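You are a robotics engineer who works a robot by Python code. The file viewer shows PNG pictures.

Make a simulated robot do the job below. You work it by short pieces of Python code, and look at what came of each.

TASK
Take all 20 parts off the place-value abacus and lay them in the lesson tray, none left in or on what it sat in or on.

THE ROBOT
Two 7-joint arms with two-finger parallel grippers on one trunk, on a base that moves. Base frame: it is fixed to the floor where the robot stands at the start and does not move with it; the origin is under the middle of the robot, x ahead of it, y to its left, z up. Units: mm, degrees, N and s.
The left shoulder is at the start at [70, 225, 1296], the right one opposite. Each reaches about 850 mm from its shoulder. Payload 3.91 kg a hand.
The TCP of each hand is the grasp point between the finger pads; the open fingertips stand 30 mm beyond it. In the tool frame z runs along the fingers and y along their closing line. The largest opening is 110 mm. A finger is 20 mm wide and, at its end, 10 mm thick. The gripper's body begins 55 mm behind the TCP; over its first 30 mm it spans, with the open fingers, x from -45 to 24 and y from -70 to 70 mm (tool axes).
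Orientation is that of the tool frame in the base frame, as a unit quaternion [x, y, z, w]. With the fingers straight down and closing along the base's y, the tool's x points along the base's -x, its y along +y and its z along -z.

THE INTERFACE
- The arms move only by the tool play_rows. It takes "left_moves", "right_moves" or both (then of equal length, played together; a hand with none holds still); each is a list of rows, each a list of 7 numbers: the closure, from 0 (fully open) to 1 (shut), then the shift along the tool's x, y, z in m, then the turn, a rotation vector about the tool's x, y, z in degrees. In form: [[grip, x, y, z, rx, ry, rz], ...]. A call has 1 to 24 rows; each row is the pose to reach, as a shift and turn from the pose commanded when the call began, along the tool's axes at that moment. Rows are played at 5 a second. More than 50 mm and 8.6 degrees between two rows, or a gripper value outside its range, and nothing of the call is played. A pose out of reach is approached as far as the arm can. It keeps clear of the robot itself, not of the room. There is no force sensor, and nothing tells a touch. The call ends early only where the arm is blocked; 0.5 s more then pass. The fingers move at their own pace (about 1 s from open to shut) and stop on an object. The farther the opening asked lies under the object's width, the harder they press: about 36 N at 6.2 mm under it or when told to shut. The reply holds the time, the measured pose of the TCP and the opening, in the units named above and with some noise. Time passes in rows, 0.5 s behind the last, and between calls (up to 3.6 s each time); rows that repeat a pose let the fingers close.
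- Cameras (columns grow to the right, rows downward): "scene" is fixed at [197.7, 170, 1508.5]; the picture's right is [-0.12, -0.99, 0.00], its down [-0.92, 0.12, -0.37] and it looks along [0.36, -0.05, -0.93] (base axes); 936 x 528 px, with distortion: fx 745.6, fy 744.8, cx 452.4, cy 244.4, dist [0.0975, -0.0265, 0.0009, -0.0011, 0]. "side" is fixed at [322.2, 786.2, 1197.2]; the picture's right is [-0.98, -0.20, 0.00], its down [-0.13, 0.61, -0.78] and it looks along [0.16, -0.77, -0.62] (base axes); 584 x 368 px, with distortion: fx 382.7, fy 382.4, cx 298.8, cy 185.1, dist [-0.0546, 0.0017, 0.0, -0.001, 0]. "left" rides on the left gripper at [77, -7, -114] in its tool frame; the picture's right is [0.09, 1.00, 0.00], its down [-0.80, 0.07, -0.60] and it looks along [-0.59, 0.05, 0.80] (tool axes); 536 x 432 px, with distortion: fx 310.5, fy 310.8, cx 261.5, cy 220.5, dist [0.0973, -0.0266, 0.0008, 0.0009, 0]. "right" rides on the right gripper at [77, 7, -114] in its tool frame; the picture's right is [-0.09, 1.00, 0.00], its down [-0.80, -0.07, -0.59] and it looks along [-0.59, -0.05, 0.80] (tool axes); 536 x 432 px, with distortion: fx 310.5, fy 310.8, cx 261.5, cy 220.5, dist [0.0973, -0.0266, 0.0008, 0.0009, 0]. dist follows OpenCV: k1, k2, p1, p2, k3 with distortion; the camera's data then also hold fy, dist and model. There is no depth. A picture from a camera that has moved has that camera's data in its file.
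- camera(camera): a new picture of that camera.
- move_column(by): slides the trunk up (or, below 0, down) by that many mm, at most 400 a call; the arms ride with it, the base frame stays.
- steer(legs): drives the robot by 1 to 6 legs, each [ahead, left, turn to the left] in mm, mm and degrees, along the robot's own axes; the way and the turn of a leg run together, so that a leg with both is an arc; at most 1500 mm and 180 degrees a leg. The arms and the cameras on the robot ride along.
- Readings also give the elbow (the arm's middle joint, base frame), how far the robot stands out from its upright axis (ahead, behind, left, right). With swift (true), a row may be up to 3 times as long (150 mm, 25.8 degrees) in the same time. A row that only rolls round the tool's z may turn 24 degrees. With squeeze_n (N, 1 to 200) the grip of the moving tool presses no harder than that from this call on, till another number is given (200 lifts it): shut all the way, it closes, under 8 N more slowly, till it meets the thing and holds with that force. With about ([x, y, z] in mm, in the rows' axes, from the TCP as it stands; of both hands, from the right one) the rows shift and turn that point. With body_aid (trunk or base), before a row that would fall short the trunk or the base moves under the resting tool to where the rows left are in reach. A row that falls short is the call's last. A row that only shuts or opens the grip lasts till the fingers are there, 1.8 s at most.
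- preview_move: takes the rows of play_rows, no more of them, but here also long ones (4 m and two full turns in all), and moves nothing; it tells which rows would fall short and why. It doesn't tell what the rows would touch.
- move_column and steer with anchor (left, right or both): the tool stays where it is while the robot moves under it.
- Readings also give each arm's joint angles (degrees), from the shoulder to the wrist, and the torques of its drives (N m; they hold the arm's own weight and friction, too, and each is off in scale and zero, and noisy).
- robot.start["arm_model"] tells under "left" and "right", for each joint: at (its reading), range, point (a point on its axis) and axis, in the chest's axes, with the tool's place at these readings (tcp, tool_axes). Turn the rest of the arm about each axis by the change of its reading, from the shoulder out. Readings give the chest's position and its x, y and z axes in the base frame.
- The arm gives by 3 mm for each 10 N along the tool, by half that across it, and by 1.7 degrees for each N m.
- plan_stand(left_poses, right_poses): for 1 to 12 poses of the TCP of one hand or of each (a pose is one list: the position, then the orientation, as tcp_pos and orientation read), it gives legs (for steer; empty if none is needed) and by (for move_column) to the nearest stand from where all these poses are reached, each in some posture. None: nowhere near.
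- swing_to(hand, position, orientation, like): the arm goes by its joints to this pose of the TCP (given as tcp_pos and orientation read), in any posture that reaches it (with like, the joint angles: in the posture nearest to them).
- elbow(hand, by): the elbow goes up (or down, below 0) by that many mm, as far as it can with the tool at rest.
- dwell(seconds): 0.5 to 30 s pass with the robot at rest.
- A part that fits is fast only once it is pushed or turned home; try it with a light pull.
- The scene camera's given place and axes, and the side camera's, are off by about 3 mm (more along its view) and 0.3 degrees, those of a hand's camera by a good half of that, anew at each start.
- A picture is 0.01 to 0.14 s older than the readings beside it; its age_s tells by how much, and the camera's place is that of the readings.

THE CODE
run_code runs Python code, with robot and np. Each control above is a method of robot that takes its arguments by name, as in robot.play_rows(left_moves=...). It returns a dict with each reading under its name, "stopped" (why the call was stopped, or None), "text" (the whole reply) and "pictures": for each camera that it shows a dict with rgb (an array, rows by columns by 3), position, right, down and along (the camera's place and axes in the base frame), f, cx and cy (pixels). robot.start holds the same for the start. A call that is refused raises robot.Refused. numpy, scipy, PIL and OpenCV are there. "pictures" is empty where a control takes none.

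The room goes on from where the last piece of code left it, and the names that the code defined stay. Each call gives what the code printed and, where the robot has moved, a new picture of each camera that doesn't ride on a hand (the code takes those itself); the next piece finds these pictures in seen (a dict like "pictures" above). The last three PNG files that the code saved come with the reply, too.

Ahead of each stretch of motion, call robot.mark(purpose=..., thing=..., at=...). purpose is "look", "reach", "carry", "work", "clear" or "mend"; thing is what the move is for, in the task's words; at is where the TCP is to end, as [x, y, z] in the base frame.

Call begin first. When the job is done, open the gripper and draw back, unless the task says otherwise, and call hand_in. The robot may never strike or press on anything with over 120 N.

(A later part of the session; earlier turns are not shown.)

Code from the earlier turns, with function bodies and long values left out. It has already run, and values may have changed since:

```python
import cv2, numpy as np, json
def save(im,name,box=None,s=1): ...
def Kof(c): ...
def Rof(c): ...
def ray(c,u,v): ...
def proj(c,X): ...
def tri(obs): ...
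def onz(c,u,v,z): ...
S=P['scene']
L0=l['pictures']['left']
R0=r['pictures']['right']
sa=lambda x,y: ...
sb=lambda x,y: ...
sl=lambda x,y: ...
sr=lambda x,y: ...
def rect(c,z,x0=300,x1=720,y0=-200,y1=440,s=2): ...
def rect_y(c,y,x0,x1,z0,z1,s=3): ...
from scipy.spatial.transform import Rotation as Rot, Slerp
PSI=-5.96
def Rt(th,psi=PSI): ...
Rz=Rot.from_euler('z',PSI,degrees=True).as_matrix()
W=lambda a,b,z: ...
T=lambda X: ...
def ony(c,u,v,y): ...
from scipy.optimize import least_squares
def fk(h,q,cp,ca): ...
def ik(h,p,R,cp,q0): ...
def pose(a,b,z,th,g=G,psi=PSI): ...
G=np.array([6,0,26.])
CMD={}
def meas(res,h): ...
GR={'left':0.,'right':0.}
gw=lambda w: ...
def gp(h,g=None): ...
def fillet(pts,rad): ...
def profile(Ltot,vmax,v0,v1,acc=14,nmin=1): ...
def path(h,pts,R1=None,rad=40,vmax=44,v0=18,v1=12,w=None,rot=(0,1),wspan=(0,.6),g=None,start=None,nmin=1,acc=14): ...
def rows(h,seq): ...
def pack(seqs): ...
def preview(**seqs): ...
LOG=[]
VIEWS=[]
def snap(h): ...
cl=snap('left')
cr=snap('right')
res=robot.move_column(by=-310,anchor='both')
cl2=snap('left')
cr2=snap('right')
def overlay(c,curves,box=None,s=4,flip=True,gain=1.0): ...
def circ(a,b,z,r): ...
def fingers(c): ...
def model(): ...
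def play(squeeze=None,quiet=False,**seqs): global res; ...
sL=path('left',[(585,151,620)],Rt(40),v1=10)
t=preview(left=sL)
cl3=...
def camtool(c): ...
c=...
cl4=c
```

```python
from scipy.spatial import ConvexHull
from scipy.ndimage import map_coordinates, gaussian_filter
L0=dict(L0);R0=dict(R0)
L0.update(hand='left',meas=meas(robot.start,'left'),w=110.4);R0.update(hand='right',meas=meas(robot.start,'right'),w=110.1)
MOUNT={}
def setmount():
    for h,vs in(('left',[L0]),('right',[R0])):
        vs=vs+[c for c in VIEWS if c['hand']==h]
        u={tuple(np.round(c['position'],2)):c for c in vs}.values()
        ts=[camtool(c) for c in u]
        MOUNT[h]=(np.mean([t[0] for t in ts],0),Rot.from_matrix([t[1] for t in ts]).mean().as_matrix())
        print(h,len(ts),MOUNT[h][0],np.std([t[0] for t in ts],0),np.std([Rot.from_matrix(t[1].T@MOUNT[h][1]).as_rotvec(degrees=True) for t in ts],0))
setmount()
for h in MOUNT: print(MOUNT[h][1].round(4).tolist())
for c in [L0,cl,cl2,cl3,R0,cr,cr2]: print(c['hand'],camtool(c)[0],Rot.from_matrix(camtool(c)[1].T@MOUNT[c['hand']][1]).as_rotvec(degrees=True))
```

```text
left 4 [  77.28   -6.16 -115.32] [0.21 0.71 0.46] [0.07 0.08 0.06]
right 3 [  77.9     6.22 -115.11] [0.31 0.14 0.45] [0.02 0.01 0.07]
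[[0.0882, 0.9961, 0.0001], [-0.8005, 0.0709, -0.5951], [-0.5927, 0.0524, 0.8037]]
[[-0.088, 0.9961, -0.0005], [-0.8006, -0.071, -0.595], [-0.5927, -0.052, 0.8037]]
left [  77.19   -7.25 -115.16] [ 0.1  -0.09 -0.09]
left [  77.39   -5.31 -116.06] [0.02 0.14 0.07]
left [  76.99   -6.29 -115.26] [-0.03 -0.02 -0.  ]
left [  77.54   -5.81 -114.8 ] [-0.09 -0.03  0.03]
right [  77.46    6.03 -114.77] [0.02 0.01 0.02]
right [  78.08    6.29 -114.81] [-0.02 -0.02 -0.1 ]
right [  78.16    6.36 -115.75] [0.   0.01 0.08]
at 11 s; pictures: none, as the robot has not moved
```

```python
def toolof(c):
    t,M=MOUNT[c['hand']]; R=Rof(c).T@M; return np.array(c['position'])-R@t,R
def corr(c,d):
    """camera corrected by d: shift in tool axes (mm), turn in tool axes (deg)"""
    p,R=toolof(c); Q=R@Rot.from_rotvec(d[3:6],degrees=True).as_matrix()@R.T; M=Rof(c)@Q.T
    o=dict(c); o['position']=np.array(c['position'])+R@d[:3]; o['right'],o['down'],o['along']=M; o['meas']=(p,R); return o
U,V=np.meshgrid(np.linspace(0,2*np.pi,72,endpoint=False),np.linspace(-np.pi/2,np.pi/2,15))
def beadpts(a,b,z,R,h,wd):
    r=R-wd+wd*np.cos(V); return (Rz@np.array([a+r*np.cos(U),b+r*np.sin(U),z+h/2*np.sin(V)]).reshape(3,-1)).T
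def hull(c,X):
    p=proj(c,X); H=ConvexHull(p); return p[H.vertices],H.equations
def sd(eq,pts): return (pts@eq[:,:2].T+eq[:,2]).max(1)
def edgepts(c,X,occl,rng=3.0,n=60,thr=6):
    poly,eq=hull(c,X); poly=np.r_[poly,poly[:1]]; s=np.r_[0,np.cumsum(np.linalg.norm(np.diff(poly,axis=0),axis=1))]
    q=np.linspace(0,s[-1],n,endpoint=False); pts=np.c_[np.interp(q,s,poly[:,0]),np.interp(q,s,poly[:,1])]
    nr=eq[np.argmax(pts@eq[:,:2].T+eq[:,2],1),:2]; im=gaussian_filter(c['rgb'].astype(float),(.6,.6,0)); out=[]
    ts=np.arange(-rng,rng+.01,.1)
    for p,nn in zip(pts,nr):
        if not(4<p[0]<531 and 4<p[1]<427) or any(sd(e,p[None])[0]<2.5 for e in occl): continue
        xy=p+ts[:,None]*nn; v=np.stack([map_coordinates(im[...,k],[xy[:,1],xy[:,0]],order=3,prefilter=False) for k in range(3)],1)
        g=np.linalg.norm(np.gradient(v,.1,axis=0),axis=1); i=np.argmax(g)
        if 0<i<len(ts)-1 and g[i]>thr: out.append(xy[i])
    return np.array(out).reshape(-1,2)
def rodpts(a,b,z0,z1,r=5): return np.r_[circ(a,b,z0,r),circ(a,b,z1,r)]
def fingerhulls(c):
    p,R=c['meas']; o=[]
    for sg in(-1,1):
        y=sg*c['w']/2
        o.append(hull(c,[p+R@np.array([x,y+sg*t,z]) for x in(-11,11) for z,t in[(31,-1),(31,11),(10,16),(-40,24),(-40,-1)]])[1])
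    return o
def fitstacks(views,stacks,x0,fobs,iters=3):
    # x: d(6), zb,pitch,R,h,wd,gap, then a,b per stack
    x=np.array(x0,float)
    for it in range(iters):
        obs=[]
        for vi,c0 in enumerate(views):
            c=corr(c0,x[:6]); fh=fingerhulls(c)
            for si,(k,nb) in enumerate(stacks):
                a,b=x[12+2*si:14+2*si]
                for i in range(nb):
                    occ=list(fh)+[hull(c,rodpts(a,b,x[6]+x[7]*(nb-.5),700))[1]]
                    if i<nb-1: occ.append(hull(c,beadpts(a,b,x[6]+x[7]*(i+1),*x[8:11]))[1])
                    e=edgepts(c,beadpts(a,b,x[6]+x[7]*i,*x[8:11]),occ,rng=3.5 if it==0 else 2)
                    if len(e): obs.append((vi,si,i,e))
        def f(x):
            cs=[corr(c,x[:6]) for c in views]; r=[]
            for vi,si,i,e in obs: r.append(sd(hull(cs[vi],beadpts(*x[12+2*si:14+2*si],x[6]+x[7]*i,*x[8:11]))[1],e)/1.0)
            for vi,(xx,sg,zz),uv in fobs:
                p,R=cs[vi]['meas']; r.append((proj(cs[vi],p+R@np.array([xx,sg*(views[vi]['w']+x[11])/2,zz]))[0]-uv)/.3)
            r+= [x[:3]/1.7,x[3:6]/.17,[(x[9]-x[7])/.1]]
            return np.concatenate(r)
        s=least_squares(f,x,loss='soft_l1',f_scale=1,diff_step=None,x_scale=1); x=s.x
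        print(it,x,'rms',np.sqrt(np.mean(s.fun**2)),len(s.fun))
    return x,obs
z5=lambda x,y,bx,by,s=5:np.array([bx+(x+.5)/s-.5,by+(y+.5)/s-.5])
fobsL=[(1,(10,-1,30),z5(596,501,100,50)),(1,(10,1,30),z5(1065,543,100,50))]
x0=[0,-1.9,0,0,0,0,576,14,16.5,14,9,2,623.5,151.3,623.5,89,623.5,27]
xL,obs=fitstacks([cl2,cl3],[('G',3),('R',5),('B',5)],x0,fobsL)
def show(c,x,stacks,box,s=4):
    c=corr(c,x[:6]); im=overlay(c,fingers(c),box,s,False,1.3)
    for si,(k,nb) in enumerate(stacks):
        for i in range(nb):
            p=hull(c,beadpts(*x[12+2*si:14+2*si],x[6]+x[7]*i,*x[8:11]))[0]
            cv2.polylines(im,[np.round(((p-box[:2]+.5)*s-.5)*16).astype(np.int32)],True,(255,255,255),1,cv2.LINE_AA,4)
    return im
save(show(cl3,xL,[('G',3),('R',5),('B',5)],(20,40,400,250)),'a.png')
```

```text
0 [ -0.9   -2.13  -0.53   0.    -0.11  -0.15 577.38  13.81  17.    13.65
   8.25   1.66 622.36 150.97 622.52  89.31 623.84  27.33] rms 1.4009368877142163 747
1 [ -1.03  -2.5   -0.4   -0.1   -0.09  -0.25 575.58  14.    17.05  13.95
   6.53   1.62 624.32 151.06 624.86  88.83 625.93  26.45] rms 0.7192874113863831 737
2 [ -1.38  -2.22  -0.34  -0.05   0.02  -0.12 573.89  14.15  17.11  14.11
   5.41   1.55 626.19 150.94 626.51  88.15 627.18  25.49] rms 0.5514504616387351 878
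at 11 s; pictures: a.png
```

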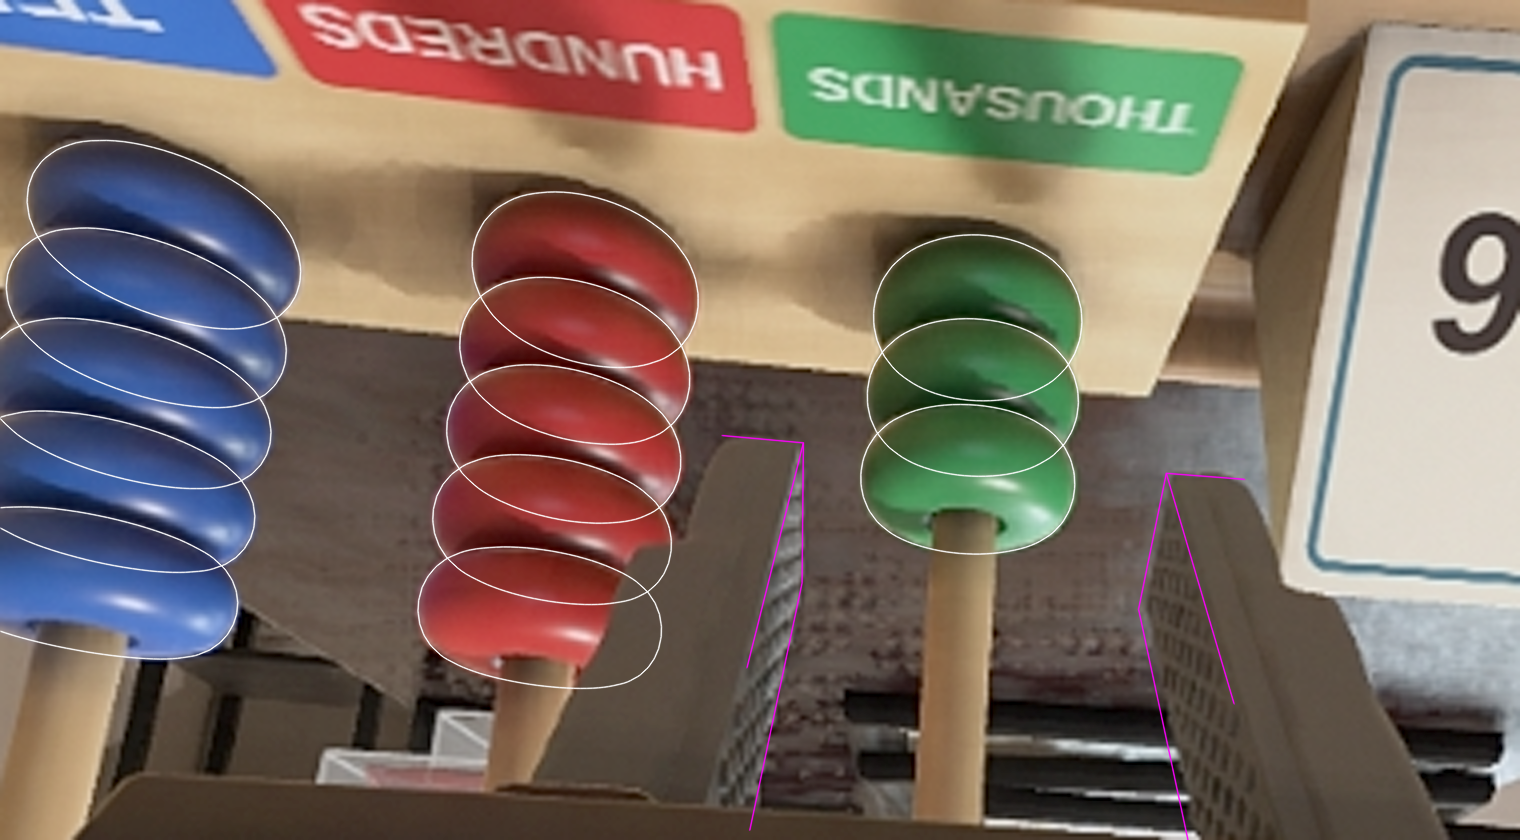

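```python
def fitstacks(views,stacks,x0,fobs,iters=3,prior=None):
    x=np.array(x0,float)
    for it in range(iters):
        obs=[]
        for vi,c0 in enumerate(views):
            c=corr(c0,x[:6]); fh=fingerhulls(c)
            for si,(k,nb) in enumerate(stacks):
                a,b=x[12+2*si:14+2*si]
                for i in range(nb):
                    occ=list(fh)+[hull(c,rodpts(a,b,x[6]+x[7]*(nb-.5),700))[1]]
                    if i<nb-1: occ.append(hull(c,beadpts(a,b,x[6]+x[7]*(i+1),*x[8:11]))[1])
                    e=edgepts(c,beadpts(a,b,x[6]+x[7]*i,*x[8:11]),occ,rng=3 if it==0 else 1.8)
                    if len(e): obs.append((vi,si,i,e))
        def f(x):
            cs=[corr(c,x[:6]) for c in views]; r=[]
            for vi,si,i,e in obs: r.append(sd(hull(cs[vi],beadpts(*x[12+2*si:14+2*si],x[6]+x[7]*i,*x[8:11]))[1],e)/2.0)
            for vi,(xx,sg,zz),uv in fobs:
                p,R=cs[vi]['meas']; r.append((proj(cs[vi],p+R@np.array([xx,sg*(views[vi]['w']+x[11])/2,zz]))[0]-uv)/.3)
            r+= [x[:3]/1.7,x[3:6]/.17,[(x[9]-x[7])/.1]]
            if prior: r.append(prior(x))
            return np.concatenate(r)
        s=least_squares(f,x); x=s.x
        print(it,x,'rms',np.sqrt(np.mean(s.fun**2)),len(s.fun))
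    return x,obs
pri=lambda x:np.array([(x[13]-x[15]-62)/.2,(x[15]-x[17]-62)/.2,(x[7]-14)/.03,(x[12]-2*x[14]+x[16])/.3])
xL,obs=fitstacks([cl2,cl3],[('G',3),('R',5),('B',5)],xL,fobsL,3,pri)
# loose beads in the start view of the left hand camera + scene
def fitloose(c,ab,z,shape):
    x=np.array(list(ab)+[z],float)
    for it in range(3):
        e=edgepts(c,beadpts(*x,*shape),[],rng=4 if it==0 else 2)
        x=least_squares(lambda x:sd(hull(c,beadpts(*x,*shape))[1],e),x,loss='soft_l1',f_scale=.3).x
    return x
cL0=corr(L0,xL[:6])
LOOSE=dict(y1=(523.9,46.1),r=(473,111.4),y2=(423.7,48.5),g1=(372.8,47.1),g2=(470.9,310),b1=(422.7,309.8),y3=(521.4,375.5),g3=(371.3,374.7))
S2=seen['scene'] if 'scene' in seen else S
for k in('y2','g1','g2','b1','y3','g3'):
    print(k,fitloose(cL0,LOOSE[k],545,xL[8:11]))
```

```text
0 [ -1.61  -2.22  -0.36  -0.09   0.1   -0.06 574.89  14.03  16.86  14.03
   4.75   1.54 623.91 151.06 624.17  89.04 624.51  27.17] rms 0.427145787985796 903
1 [ -1.52  -2.11  -0.38  -0.05   0.08  -0.05 575.05  14.02  16.85  14.02
   4.8    1.55 623.96 150.97 624.25  88.93 624.53  27.02] rms 0.36863490720070596 872
2 [ -1.44  -2.04  -0.4   -0.01   0.05  -0.06 575.14  14.01  16.88  14.01
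   4.91   1.56 624.02 150.9  624.31  88.83 624.6   26.89] rms 0.3412933379603806 861
y2 [430.    41.28 531.27]
g1 [374.65  43.81 543.45]
g2 [458.79 303.2  569.44]
b1 [414.45 302.96 567.85]
y3 [502.57 363.32 573.61]
g3 [364.73 362.83 571.5 ]
at 11 s; pictures: none, as the robot has not moved
```

```python
DC={'left':xL[:6].copy()}
ROD=dict(G=(624.0,150.9),R=(624.3,88.8),B=(624.6,26.9),Y=(624.9,-35.1)); Z1=575.1; SHAPE=(17,14,5)
p,R=toolof(cl3); print(T(p+R@G),T(Rot.from_matrix(R@Rt(40).T).as_rotvec(degrees=True)))
CMD['left']=(p,R)
sL=path('left',[(*ROD['G'],Z1+28)],Rt(40),v0=14,v1=8)
play(left=sL)
def look(h,box=(120,60,400,250),s=4,extra=(),name='a.png'):
    c=snap(h); p,R=toolof(c); print('cam-derived',T(p+R@G),T(Rot.from_matrix(R@CMD[h][1].T).as_rotvec(degrees=True)))
    cc=corr(c,DC[h]); im=overlay(cc,fingers(cc)+[(np.array([p+R@G]),(0,255,255))],box,s,False,1.3)
    for X in extra:
        q=hull(cc,beadpts(*X,*SHAPE))[0]
        cv2.polylines(im,[np.round(((q-box[:2]+.5)*s-.5)*16).astype(np.int32)],True,(255,255,255),1,cv2.LINE_AA,4)
    if name: save(np.ascontiguousarray(im[::-1,::-1]),name)
    return c
c=look('left',extra=[(*ROD['G'],Z1+14*i) for i in range(3)])
```

```text
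[585.61 151.18 622.79] [ 0.04 -0.21  0.12]
left n 3 t 11.9 at [625.15 150.61 604.71] err [ 1.19 -0.23  1.63] [-0.13, 0.08, -0.06] w 45.7 q [16.6, -0.8, -18.2, 87.7, 7.7, -64.7, 5.5]
cam-derived [624.49 151.13 603.61] [ 0.04 -0.02 -0.04]
at 12 s; pictures: scene, side, a.png
```

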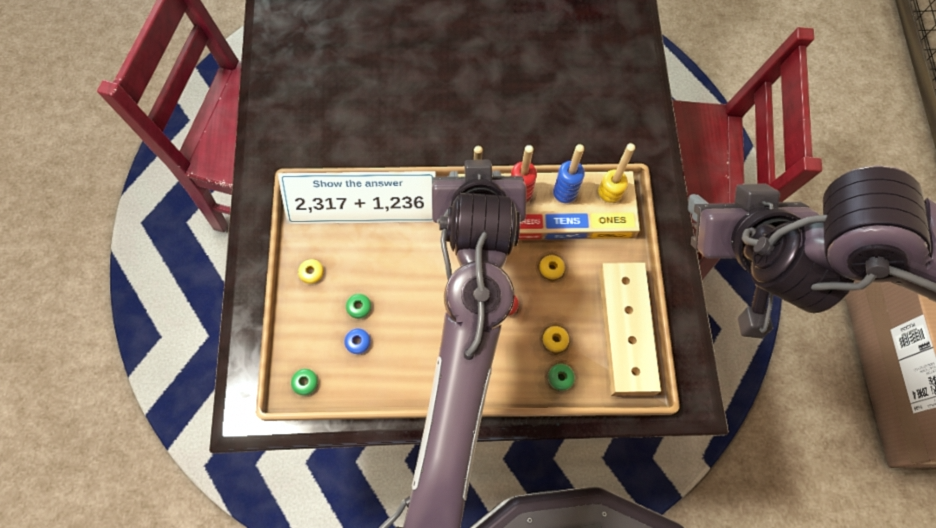

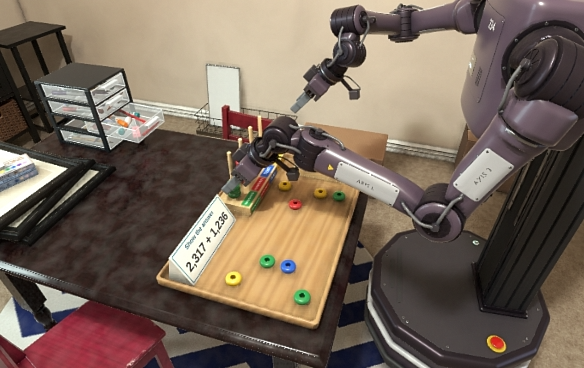

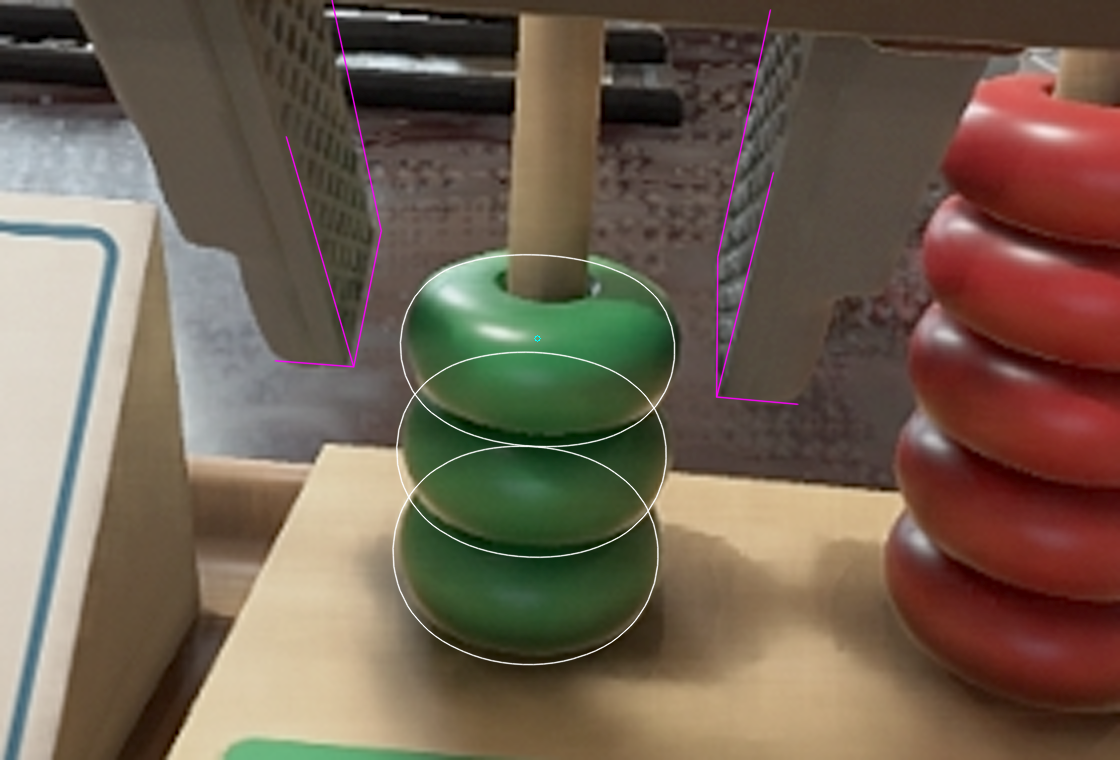

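```python
def P_(a,b,z,th,psi=PSI,g=G,w=46):
    R=Rt(th,psi); return (gw(w),W(a,b,z)-R@np.array(g,float),R)
h='left'
print('slots'); 
for s in [(572,222),(572,280),(572,338),(528,218),(528,273),(372,315),(423,375),(473,375),(570,392)]:
    t=robot.preview_move(**pack({h:[P_(624,151,720,40),P_(560,s[1],690,40),P_(*s,546,40)]}))['text']; print(s,t)
print('rods')
for k,psi,th in [('G',PSI,75),('Y',-25,75),('Y',-30,75),('Y',-25,85),('G',PSI,85)]:
    t=robot.preview_move(**pack({h:[P_(560,120,690,60,psi),P_(*ROD[k],688,th,psi),P_(*ROD[k],730,th,psi),P_(540,200,720,th-30),P_(490,240,620,th-70),P_(490,240,545,th-90)]}))['text']; print(k,psi,th,t)
```

```text
slots
(572, 222) every row is in reach
(572, 280) every row is in reach
(572, 338) every row is in reach
(528, 218) every row is in reach
(528, 273) every row is in reach
(372, 315) every row is in reach
(423, 375) every row is in reach
(473, 375) every row is in reach
(570, 392) every row is in reach
rods
G -5.96 75 every row is in reach
Y -25 75 every row is in reach
Y -30 75 every row is in reach
Y -25 85 every row is in reach
G -5.96 85 every row is in reach
at 12 s; pictures: scene, side
```

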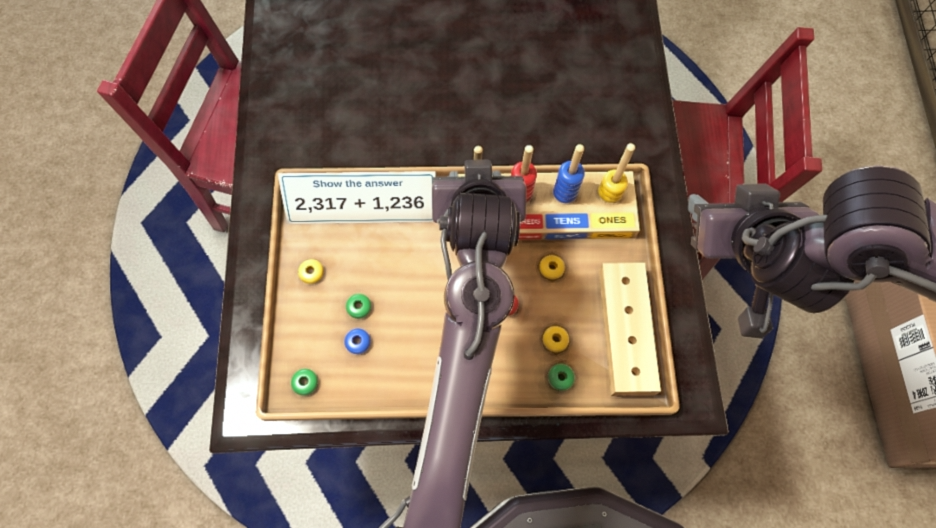

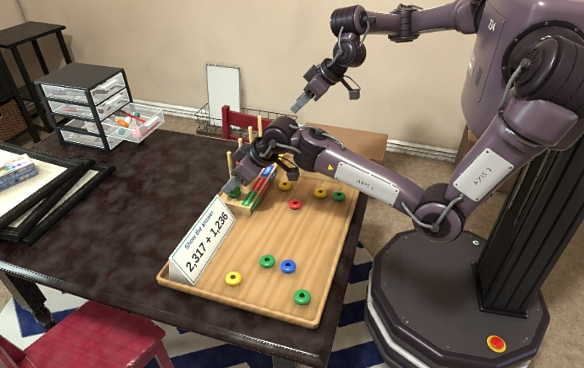

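```python
def rectT(c,z,a0=310,a1=700,b0=-120,b1=460,s=2.5):
    A,B=np.meshgrid(np.arange(a1,a0,-1/s),np.arange(b1,b0,-1/s),indexing='ij')
    p=proj(c,(Rz@np.array([A.ravel(),B.ravel(),np.full(A.size,z)])).T).reshape(A.shape+(2,)).astype(np.float32)
    im=cv2.remap(c['rgb'],p[...,0],p[...,1],cv2.INTER_CUBIC)
    f=lambda a,b:(int((b1-b)*s),int((a1-a)*s))
    for a in range(350,a1,50): cv2.line(im,f(a,b1),f(a,b1-8),(0,255,255),1); cv2.putText(im,str(a),f(a,b1-9),0,.45,(0,255,255),1)
    for b in range(-100,b1,50): cv2.line(im,f(a1,b),f(a1-8,b),(0,255,255),1); cv2.putText(im,str(b),f(a1-14,b),0,.45,(0,255,255),1)
    return im,f
SLOTL=[(568,383),(568,330),(568,277),(568,224),(522,318),(473,375),(423,375),(372,316)]
SLOTR=[(526,162),(526,106),(448,162),(408,162),(368,162),(473,47),(423,106),(372,106)]
LANES=[276,251,226,201]
im,f=rectT(seen['scene'],547)
for a,b in SLOTL+SLOTR:
    cv2.circle(im,f(a,b),int(17*2.5),(255,255,255),1)
    for sg in(-1,1): cv2.rectangle(im,f(a+12,b+sg*20.5),f(a-12,b+sg*30.5),(0,0,0),1)
for b in LANES: cv2.rectangle(im,f(520,b+5),f(360,b-5),(255,255,255),1)
save(im,'a.png')
```

```text
at 12 s; pictures: a.png
```

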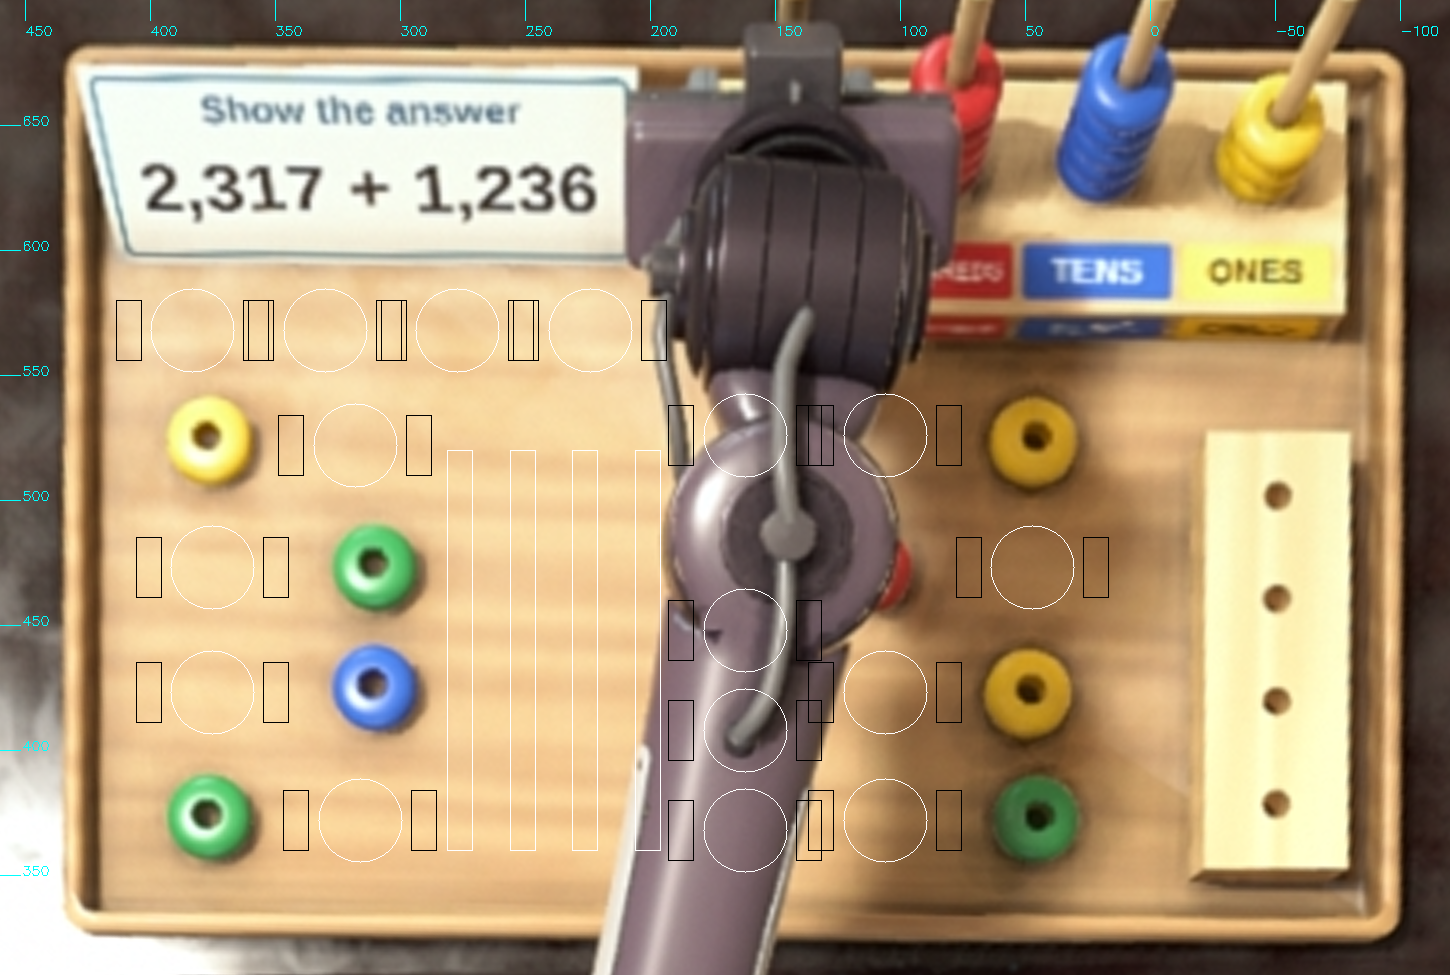

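```python
SLOT=dict(G=[(473,375),(423,375),(372,316)],R=[(568,378),(568,326),(568,274),(568,222),(522,318)],
          B=[(526,162),(448,162),(408,162),(368,162),(372,106)],Y=[(423,106),(526,106),(473,47)])
LEFTON=dict(G=3,R=5,B=5,Y=3); RODIN=dict(G=1,R=1,B=1,Y=1); ZF=538.
NAME=dict(G='green',R='red',B='blue',Y='yellow')
FLOORB=list(LOOSE.values())
def obstacles(skip=None):
    o=[]
    for k,(a,b) in ROD.items():
        if RODIN[k]: o+=[(a,b,z,5,'rod'+k) for z in np.arange(570,698,4)]
        for i in range(LEFTON[k]): o+=[(a+10*np.cos(u),b+10*np.sin(u),Z1+14*i,7,'bead'+k) for u in np.linspace(0,2*np.pi,16,endpoint=False)]
    o+=[(598+42*t,b,538+80*t,0,'card') for t in np.linspace(0,1,10) for b in np.arange(203,415,8)]
    o+=[(a,b,568.5,0,'base') for a in np.arange(565,650,6) for b in np.arange(-72,186,6)]
    o+=[(a,b,571,0,'stand') for a in np.arange(350,522,10) for b in np.arange(-75,-14,6)]
    o+=[(a,b,558,0,'rim') for a in(326,336) for b in np.arange(-95,430,6)]+[(a,b,558,0,'rim') for b in(-95,-87,421,430) for a in np.arange(330,675,6)]
    for a,b in FLOORB: o+=[(a+10*np.cos(u),b+10*np.sin(u),ZF+7,7,'floorbead') for u in np.linspace(0,2*np.pi,16,endpoint=False)]
    return (Rz@np.array([x[:3] for x in o]).T).T,np.array([x[3] for x in o]),[x[4] for x in o]
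def boxes(w):
    B=[(-24,24,-70,70,-105,-55),(-45,-24,-18,18,-102,-58),(-38,38,-38,38,-145,-105),(-45,45,-50,50,-235,-145),(70,102,-24,24,-140,-110)]
    for sg in(-1,1):
        for t,z0,z1 in((10,10,30),(17,-20,10),(24,-55,-20)):
            y=sorted([sg*w/2,sg*(w/2+t)]); B.append((-10,10,y[0],y[1],z0,z1))
    return np.array(B,float)
def clear(h,seq,held=None,start=None):
    X,rad,nm=obstacles(); nm=np.array(nm); best={}
    prev=(GR[h],)+CMD[h] if start is None else start
    for cur in seq:
        rv=Rot.from_matrix(prev[2].T@cur[2]).as_rotvec()
        for t in(.25,.5,.75,1):
            w=held or 110*(1-(prev[0]*(1-t)+cur[0]*t)); p=prev[1]*(1-t)+cur[1]*t; R=prev[2]@Rot.from_rotvec(rv*t).as_matrix()
            Y=(X-p)@R; B=boxes(w)
            d=np.linalg.norm(np.maximum(np.maximum(B[None,:,0::2]-Y[:,None],Y[:,None]-B[None,:,1::2]),0),axis=2).min(1)-rad
            for n in set(nm[d<15]): best[str(n)]=round(min(best.get(str(n),99),float(d[nm==n].min())),1)
        prev=cur
    return best
def hold(h,w,n=1): return [(gw(w),)+CMD[h]]*n
def carry_path(h,k,slot,zrel):
    a,b=gp(h)[:2]; sa_,sb_=slot
    d=np.array([sa_-a,sb_-b]); mid=np.array([a,b])+d*.35; mid[0]=min(mid[0],a-48)
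    mid[0]=max(mid[0],sa_)
    return path(h,[(a,b,748),(*mid,728),(sa_,sb_,615),(sa_,sb_,zrel)],Rt(40),rad=[26,45,45],vmax=45,v0=14,v1=9)
h='left';k='G'
robot.mark(purpose='reach',thing='top green bead on the abacus',at=[float(v) for v in CMD[h][0]])
play(squeeze=12,left=hold(h,0))
c=look(h,extra=[gp(h)],name='a.png')
LEFTON[k]-=1
s=carry_path(h,k,SLOT[k][0],549); print(len(s),clear(h,s,34)); print([T(p+R@G).round().tolist() for g,p,R in s]); preview(left=s)
```

```text
left n 1 t 13.4 at [625.63 150.44 604.94] err [ 1.6  -0.39  1.83] [-0.08, -0.07, -0.17] w 34.3 q [16.5, -0.9, -17.9, 87.7, 7.4, -64.6, 5.4]
cam-derived [624.72 150.69 603.53] [-0.05 -0.03 -0.18]
14 {'beadR': 11.1, 'beadG': 6.7, 'rodG': 11.9, 'rim': 12.2}
[[624.0, 151.0, 617.0], [624.0, 151.0, 644.0], [624.0, 151.0, 684.0], [624.0, 151.0, 728.0], [605.0, 180.0, 741.0], [581.0, 215.0, 730.0], [559.0, 248.0, 713.0], [538.0, 278.0, 690.0], [518.0, 309.0, 666.0], [497.0, 339.0, 643.0], [480.0, 365.0, 614.0], [473.0, 375.0, 580.0], [473.0, 375.0, 558.0], [473.0, 375.0, 549.0]]
every row is in reach
at 13 s; pictures: scene, side, a.png
```

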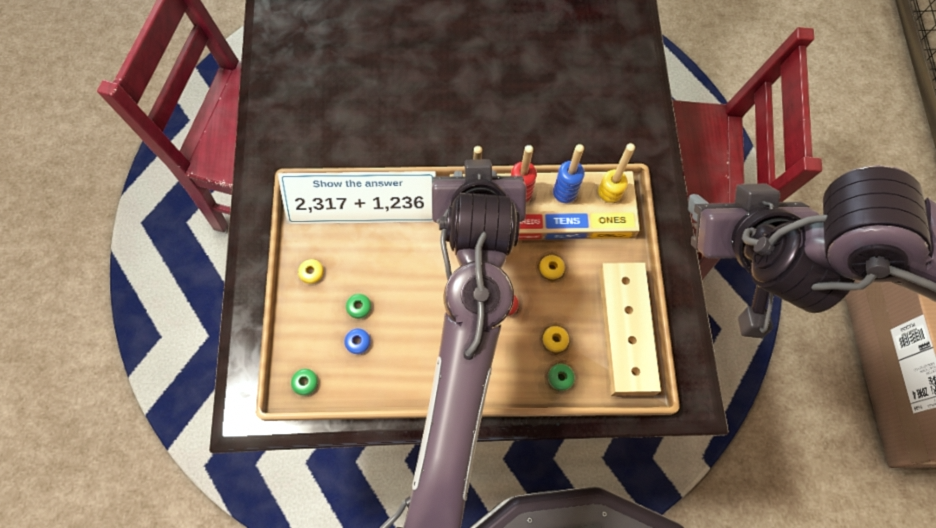

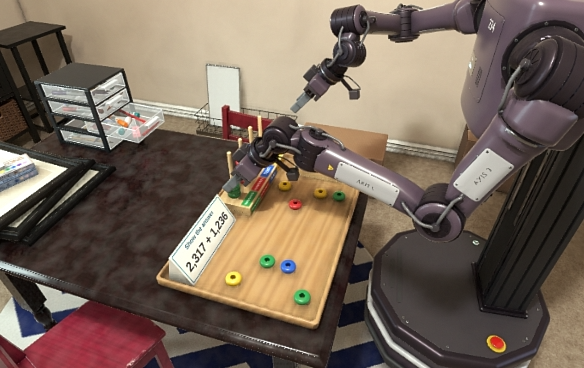

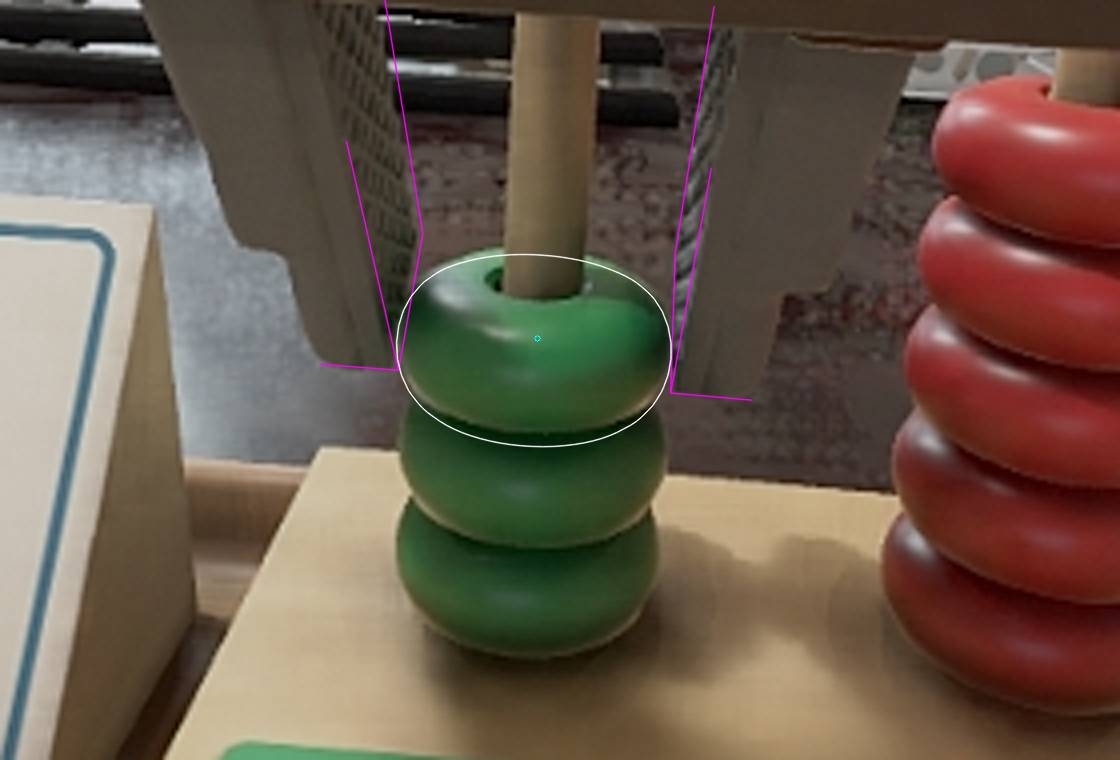

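```python
robot.mark(purpose='carry',thing='green bead into the lesson tray',at=[float(v) for v in s[-1][1]])
play(left=s)
c=look(h,box=(60,20,460,250),s=3.5,extra=[gp(h),(521.4,375.5,545),(470.9,310,545)],name='a.png')
cc=corr(c,DC[h]); print(fitloose(cc,(521.4,375.5),545,SHAPE),fitloose(cc,(470.9,310),545,SHAPE))
```

```text
left n 14 t 18.0 at [473.23 375.08 546.26] err [ 0.16  0.1  -2.77] [0.03, -0.17, -0.13] w 34.3 q [-4.0, -2.6, 30.2, 102.3, -43.8, -56.3, 9.4]
cam-derived [473.38 373.65 545.33] [-0.11  0.05 -0.05]
[524.77 375.85 541.77] [471.58 310.33 545.15]
at 18 s; pictures: scene, side, a.png
```

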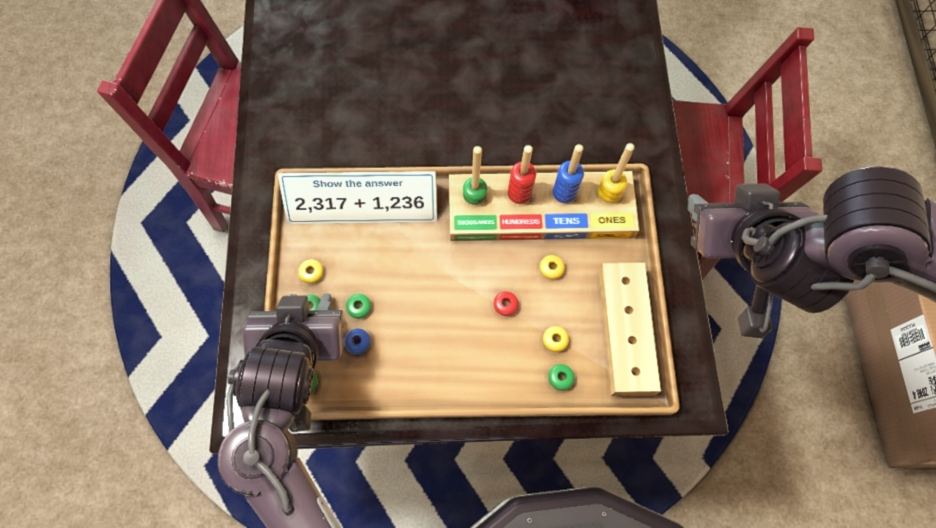

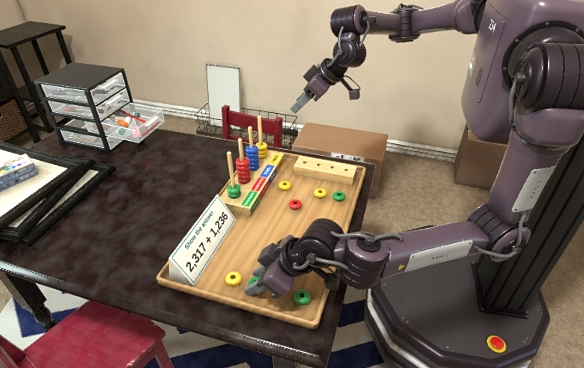

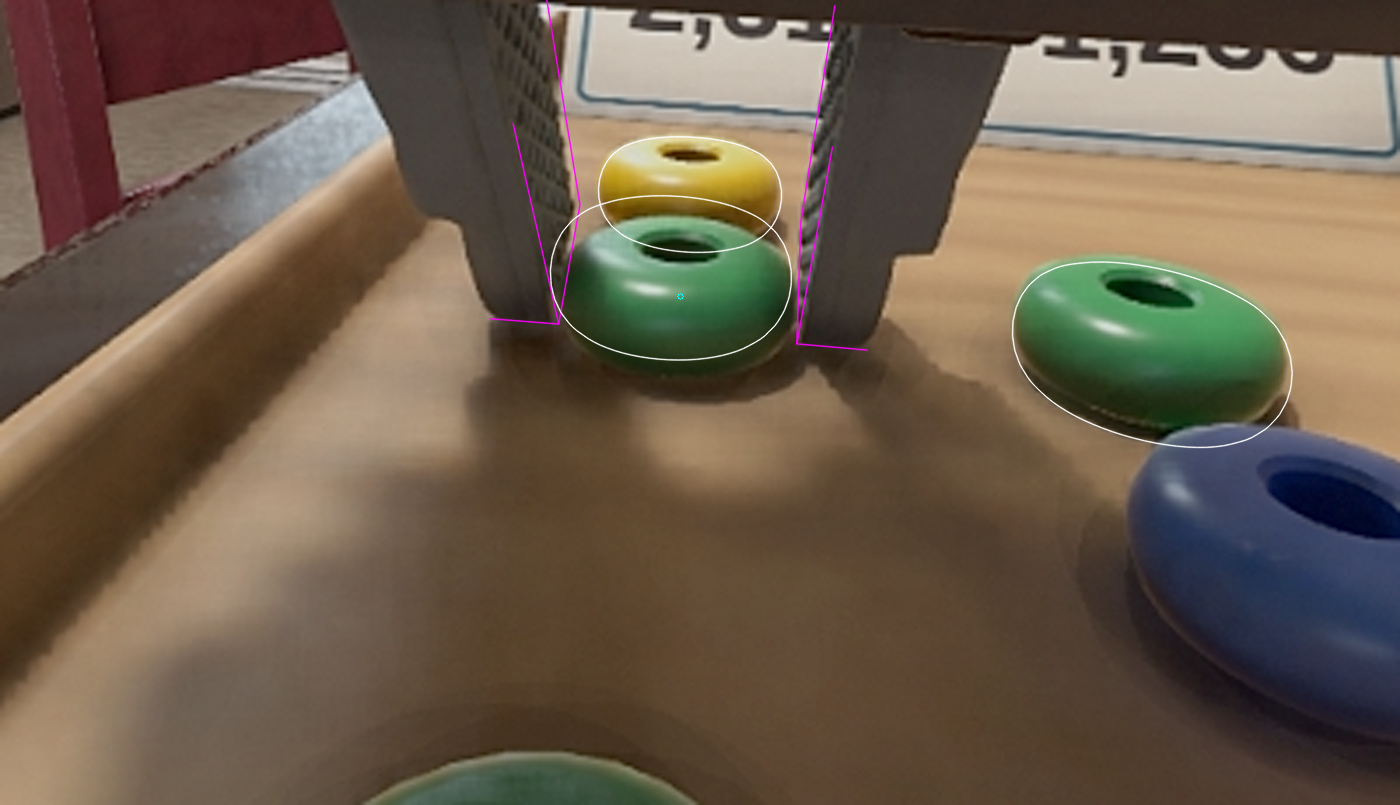

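```python
robot.mark(purpose='clear',thing='green bead in the lesson tray',at=[float(v) for v in CMD[h][0]])
c_before=c
play(left=hold(h,42))
FLOORB.append(SLOT['G'][0])
c=snap(h); print(T(toolof(c)[0]+toolof(c)[1]@G))
b=(170,110,350,210)
save(np.vstack([overlay(c_before,[],b,6,True,1.3),overlay(c,[],b,6,True,1.3)]),'a.png')
def shift(im0,im1,box):
    a=cv2.cvtColor(im0[box[1]:box[3],box[0]:box[2]],cv2.COLOR_RGB2GRAY).astype(np.float32); b=cv2.cvtColor(im1[box[1]:box[3],box[0]:box[2]],cv2.COLOR_RGB2GRAY).astype(np.float32)
    M=np.eye(2,3,dtype=np.float32)
    try: cc_,M=cv2.findTransformECC(a,b,M,cv2.MOTION_TRANSLATION,(3,100,1e-6),None,3); return M[:,2].round(2),round(cc_,3)
    except Exception as e: return None
def abacus_shift(sc=None):
    sc=sc or robot.camera(camera='scene')['pictures']['scene']
    print('abacus L',shift(S['rgb'],sc['rgb'],(446,208,500,242)),'R',shift(S['rgb'],sc['rgb'],(590,208,643,242)),'card',shift(S['rgb'],sc['rgb'],(380,175,440,222)),'stand',shift(S['rgb'],sc['rgb'],(600,300,665,400)))
    return sc
sc=abacus_shift()
```

```text
left n 1 t 18.6 at [474.28 375.6  545.46] err [ 1.21  0.61 -3.57] [0.03, -0.17, -0.13] w 42.3 q [-4.0, -2.6, 30.3, 102.3, -43.8, -56.3, 9.4]
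[472.76 374.32 547.  ]
abacus L (array([-0.58,  0.12], dtype=float32), 0.996) R (array([-0.58, -0.1 ], dtype=float32), 0.998) card (array([ 0.03, -0.01], dtype=float32), 0.999) stand (array([-0.02, -0.06], dtype=float32), 1.0)
at 19 s; pictures: scene, side, a.png
```

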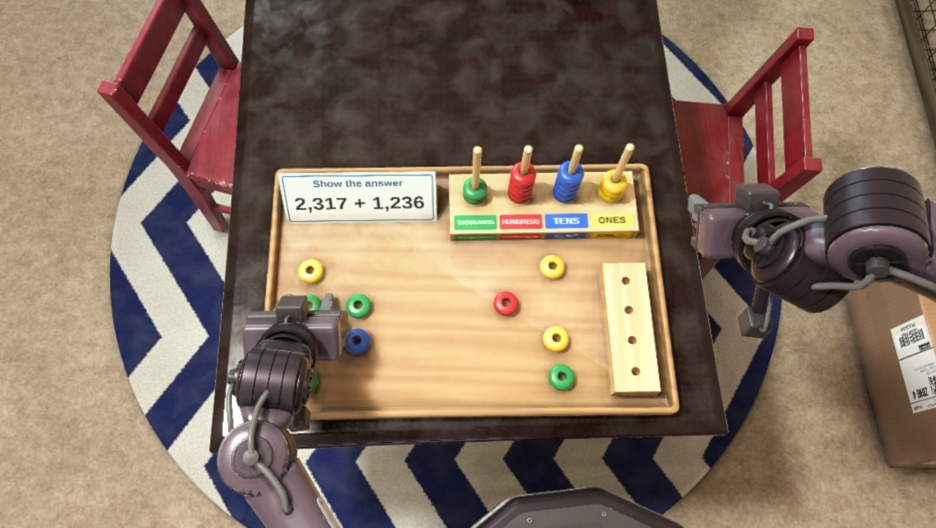

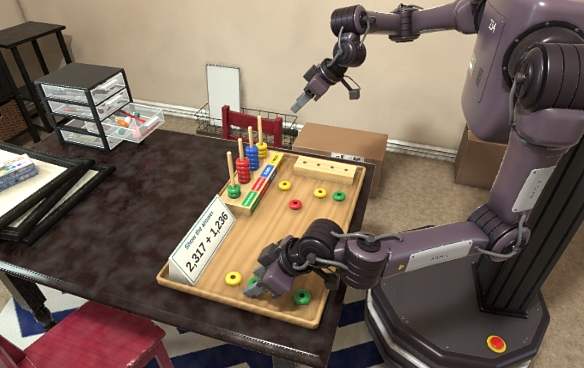

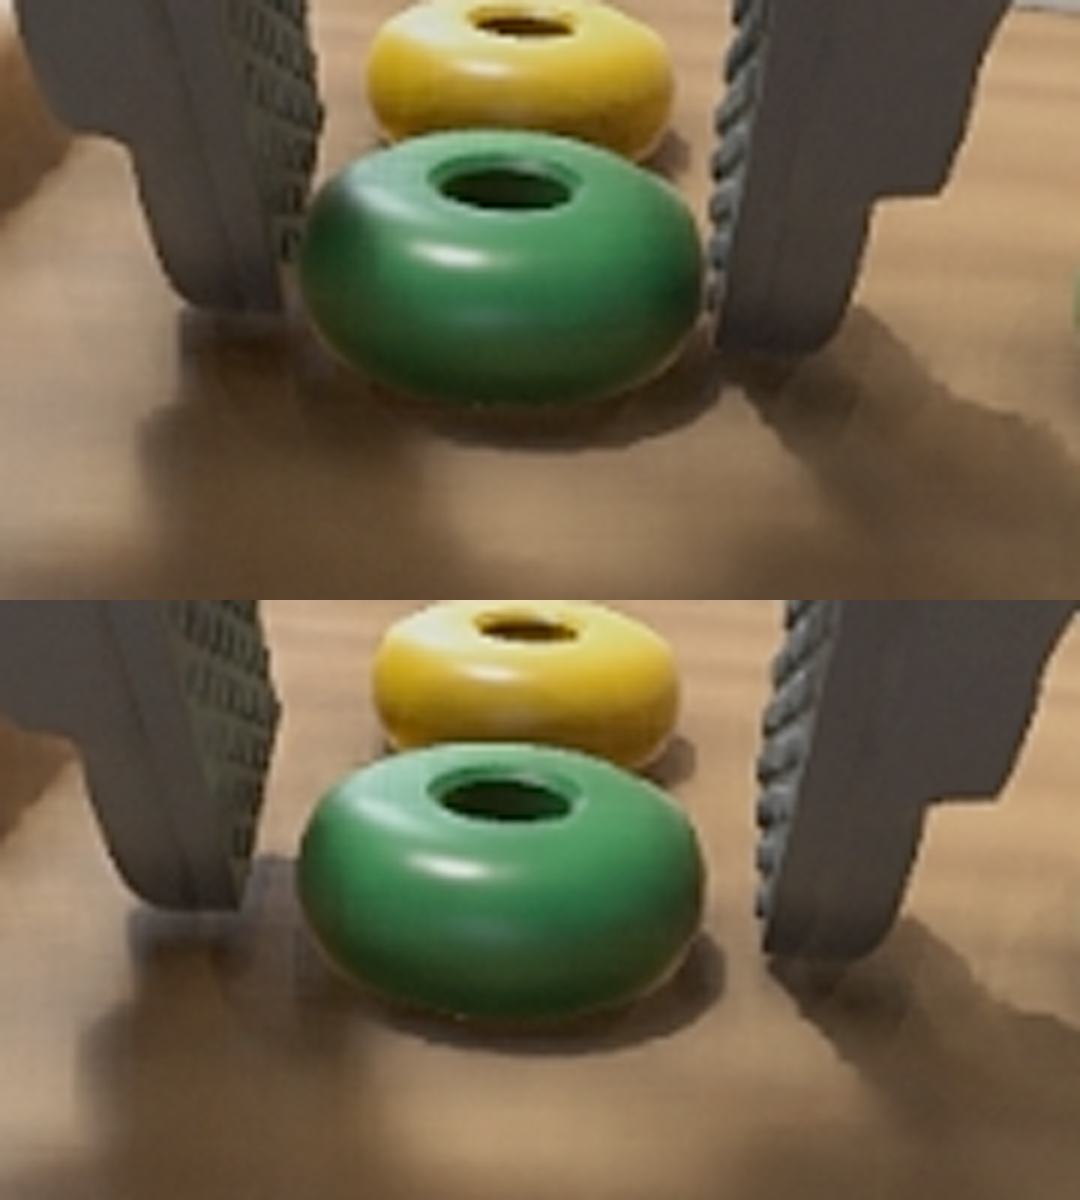

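```python
def toolcam(c):
    """the corrected hand camera, with the tool put exactly at its commanded pose"""
    h=c['hand']; p,R=c['cmd']; t,M=MOUNT[h]; o=dict(c); o['position']=p+R@t; o['right'],o['down'],o['along']=M@R.T
    return corr(o,DC[h])
# shape from the close grasp picture
cg=[v for v in VIEWS if v['hand']=='left' and abs(v['w']-45.7)<1][-1]
def fitstack(c,k,nb,ab,z1,shape=None,free_shape=False):
    cc=toolcam(c); sh=np.array(shape or SHAPE,float); x=np.r_[ab[1],z1,sh[2],sh[0]]; a=ab[0]; fh=fingerhulls(cc)
    for it in range(3):
        obs=[]
        for i in range(nb):
            occ=[hull(cc,rodpts(a,x[0],x[1]+14*(nb-.5),x[1]+14*nb+30))[1]]
            if i<nb-1: occ.append(hull(cc,beadpts(a,x[0],x[1]+14*(i+1),x[3],14,x[2]))[1])
            e=edgepts(cc,beadpts(a,x[0],x[1]+14*i,x[3],14,x[2]),occ+fh,rng=5 if it==0 else 2.5)
            if len(e): obs.append((i,e))
        f=lambda x:np.concatenate([sd(hull(cc,beadpts(a,x[0],x[1]+14*i,x[3],14,x[2]))[1],e) for i,e in obs]+[(x[2:]-sh[[2,0]])*(.1 if free_shape else 100)])
        s=least_squares(f,x,loss='soft_l1',f_scale=.4); x=s.x
    return x,float(np.median(np.abs(s.fun)))
print(fitstack(cg,'G',3,ROD['G'],576.4,free_shape=True))
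Z1=576.4
for k in ROD: ROD[k]=(ROD[k][0],ROD[k][1]+0.6)
def reach_path(h,k,w=46,lift=True):
    a,b=ROD[k]; z=Z1+14*(LEFTON[k]-1); a0,b0,z0=gp(h)
    pts=[(a0,b0,z0+50)] if lift else []
    pre=(min(a-62,562),b,max(z+26,612))
    if a0>540: pts=[(a0-8,b0,z0+55)]; pre=(548,b,max(z+32,618))
    return path(h,pts+[pre,(a,b,z)],Rt(40),rad=[32,36][-len(pts)-1:],vmax=45,v0=16,v1=9,w=w,wspan=(.25,.6))
h='left';k='G'
s=reach_path(h,k); print(len(s),clear(h,s)); print([T(p+R@G).round().tolist() for g,p,R in s])
robot.mark(purpose='reach',thing='second green bead on the abacus',at=[float(v) for v in s[-1][1]])
play(left=s)
def check(h,k,name='a.png',box=(120,70,400,250)):
    c=snap(h); x,e=fitstack(c,k,LEFTON[k],ROD[k],Z1); cc=toolcam(c); s=4
    im=overlay(cc,fingers(cc)+[(np.array([CMD[h][0]+CMD[h][1]@G]),(0,255,255))],box,s,False,1.3)
    for i in range(LEFTON[k]):
        q=hull(cc,beadpts(ROD[k][0],x[0],x[1]+14*i,*SHAPE))[0]
        cv2.polylines(im,[np.round(((q-box[:2]+.5)*s-.5)*16).astype(np.int32)],True,(255,255,255),1,cv2.LINE_AA,4)
    if name: save(np.ascontiguousarray(im[::-1,::-1]),name)
    off=np.array([0,x[0]-gp(h)[1],x[1]+14*(LEFTON[k]-1)-gp(h)[2]]); print(k,'bead offset',off,'fit',round(e,2)); return off,e
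off,e=check(h,k)
```

```text
(array([149.96, 575.41,   5.16,  16.84]), 0.4963016974284926)
10 {'floorbead': 4.3, 'rim': 9.6, 'beadG': 6.0, 'beadR': 5.3, 'rodG': 10.0}
[[473.0, 375.0, 565.0], [476.0, 367.0, 593.0], [492.0, 328.0, 603.0], [508.0, 286.0, 606.0], [525.0, 245.0, 609.0], [542.0, 203.0, 612.0], [562.0, 164.0, 613.0], [595.0, 152.0, 603.0], [616.0, 152.0, 594.0], [624.0, 152.0, 590.0]]
left n 10 t 21.7 at [624.6  151.7  589.14] err [ 0.56  0.31 -1.27] [-0.27, -0.08, 0.0] w 45.3 q [18.5, 6.0, -22.4, 86.1, -3.9, -62.8, 22.7]
G bead offset [ 0.   -0.52 -0.67] fit 0.39
at 22 s; pictures: scene, side, a.png
```

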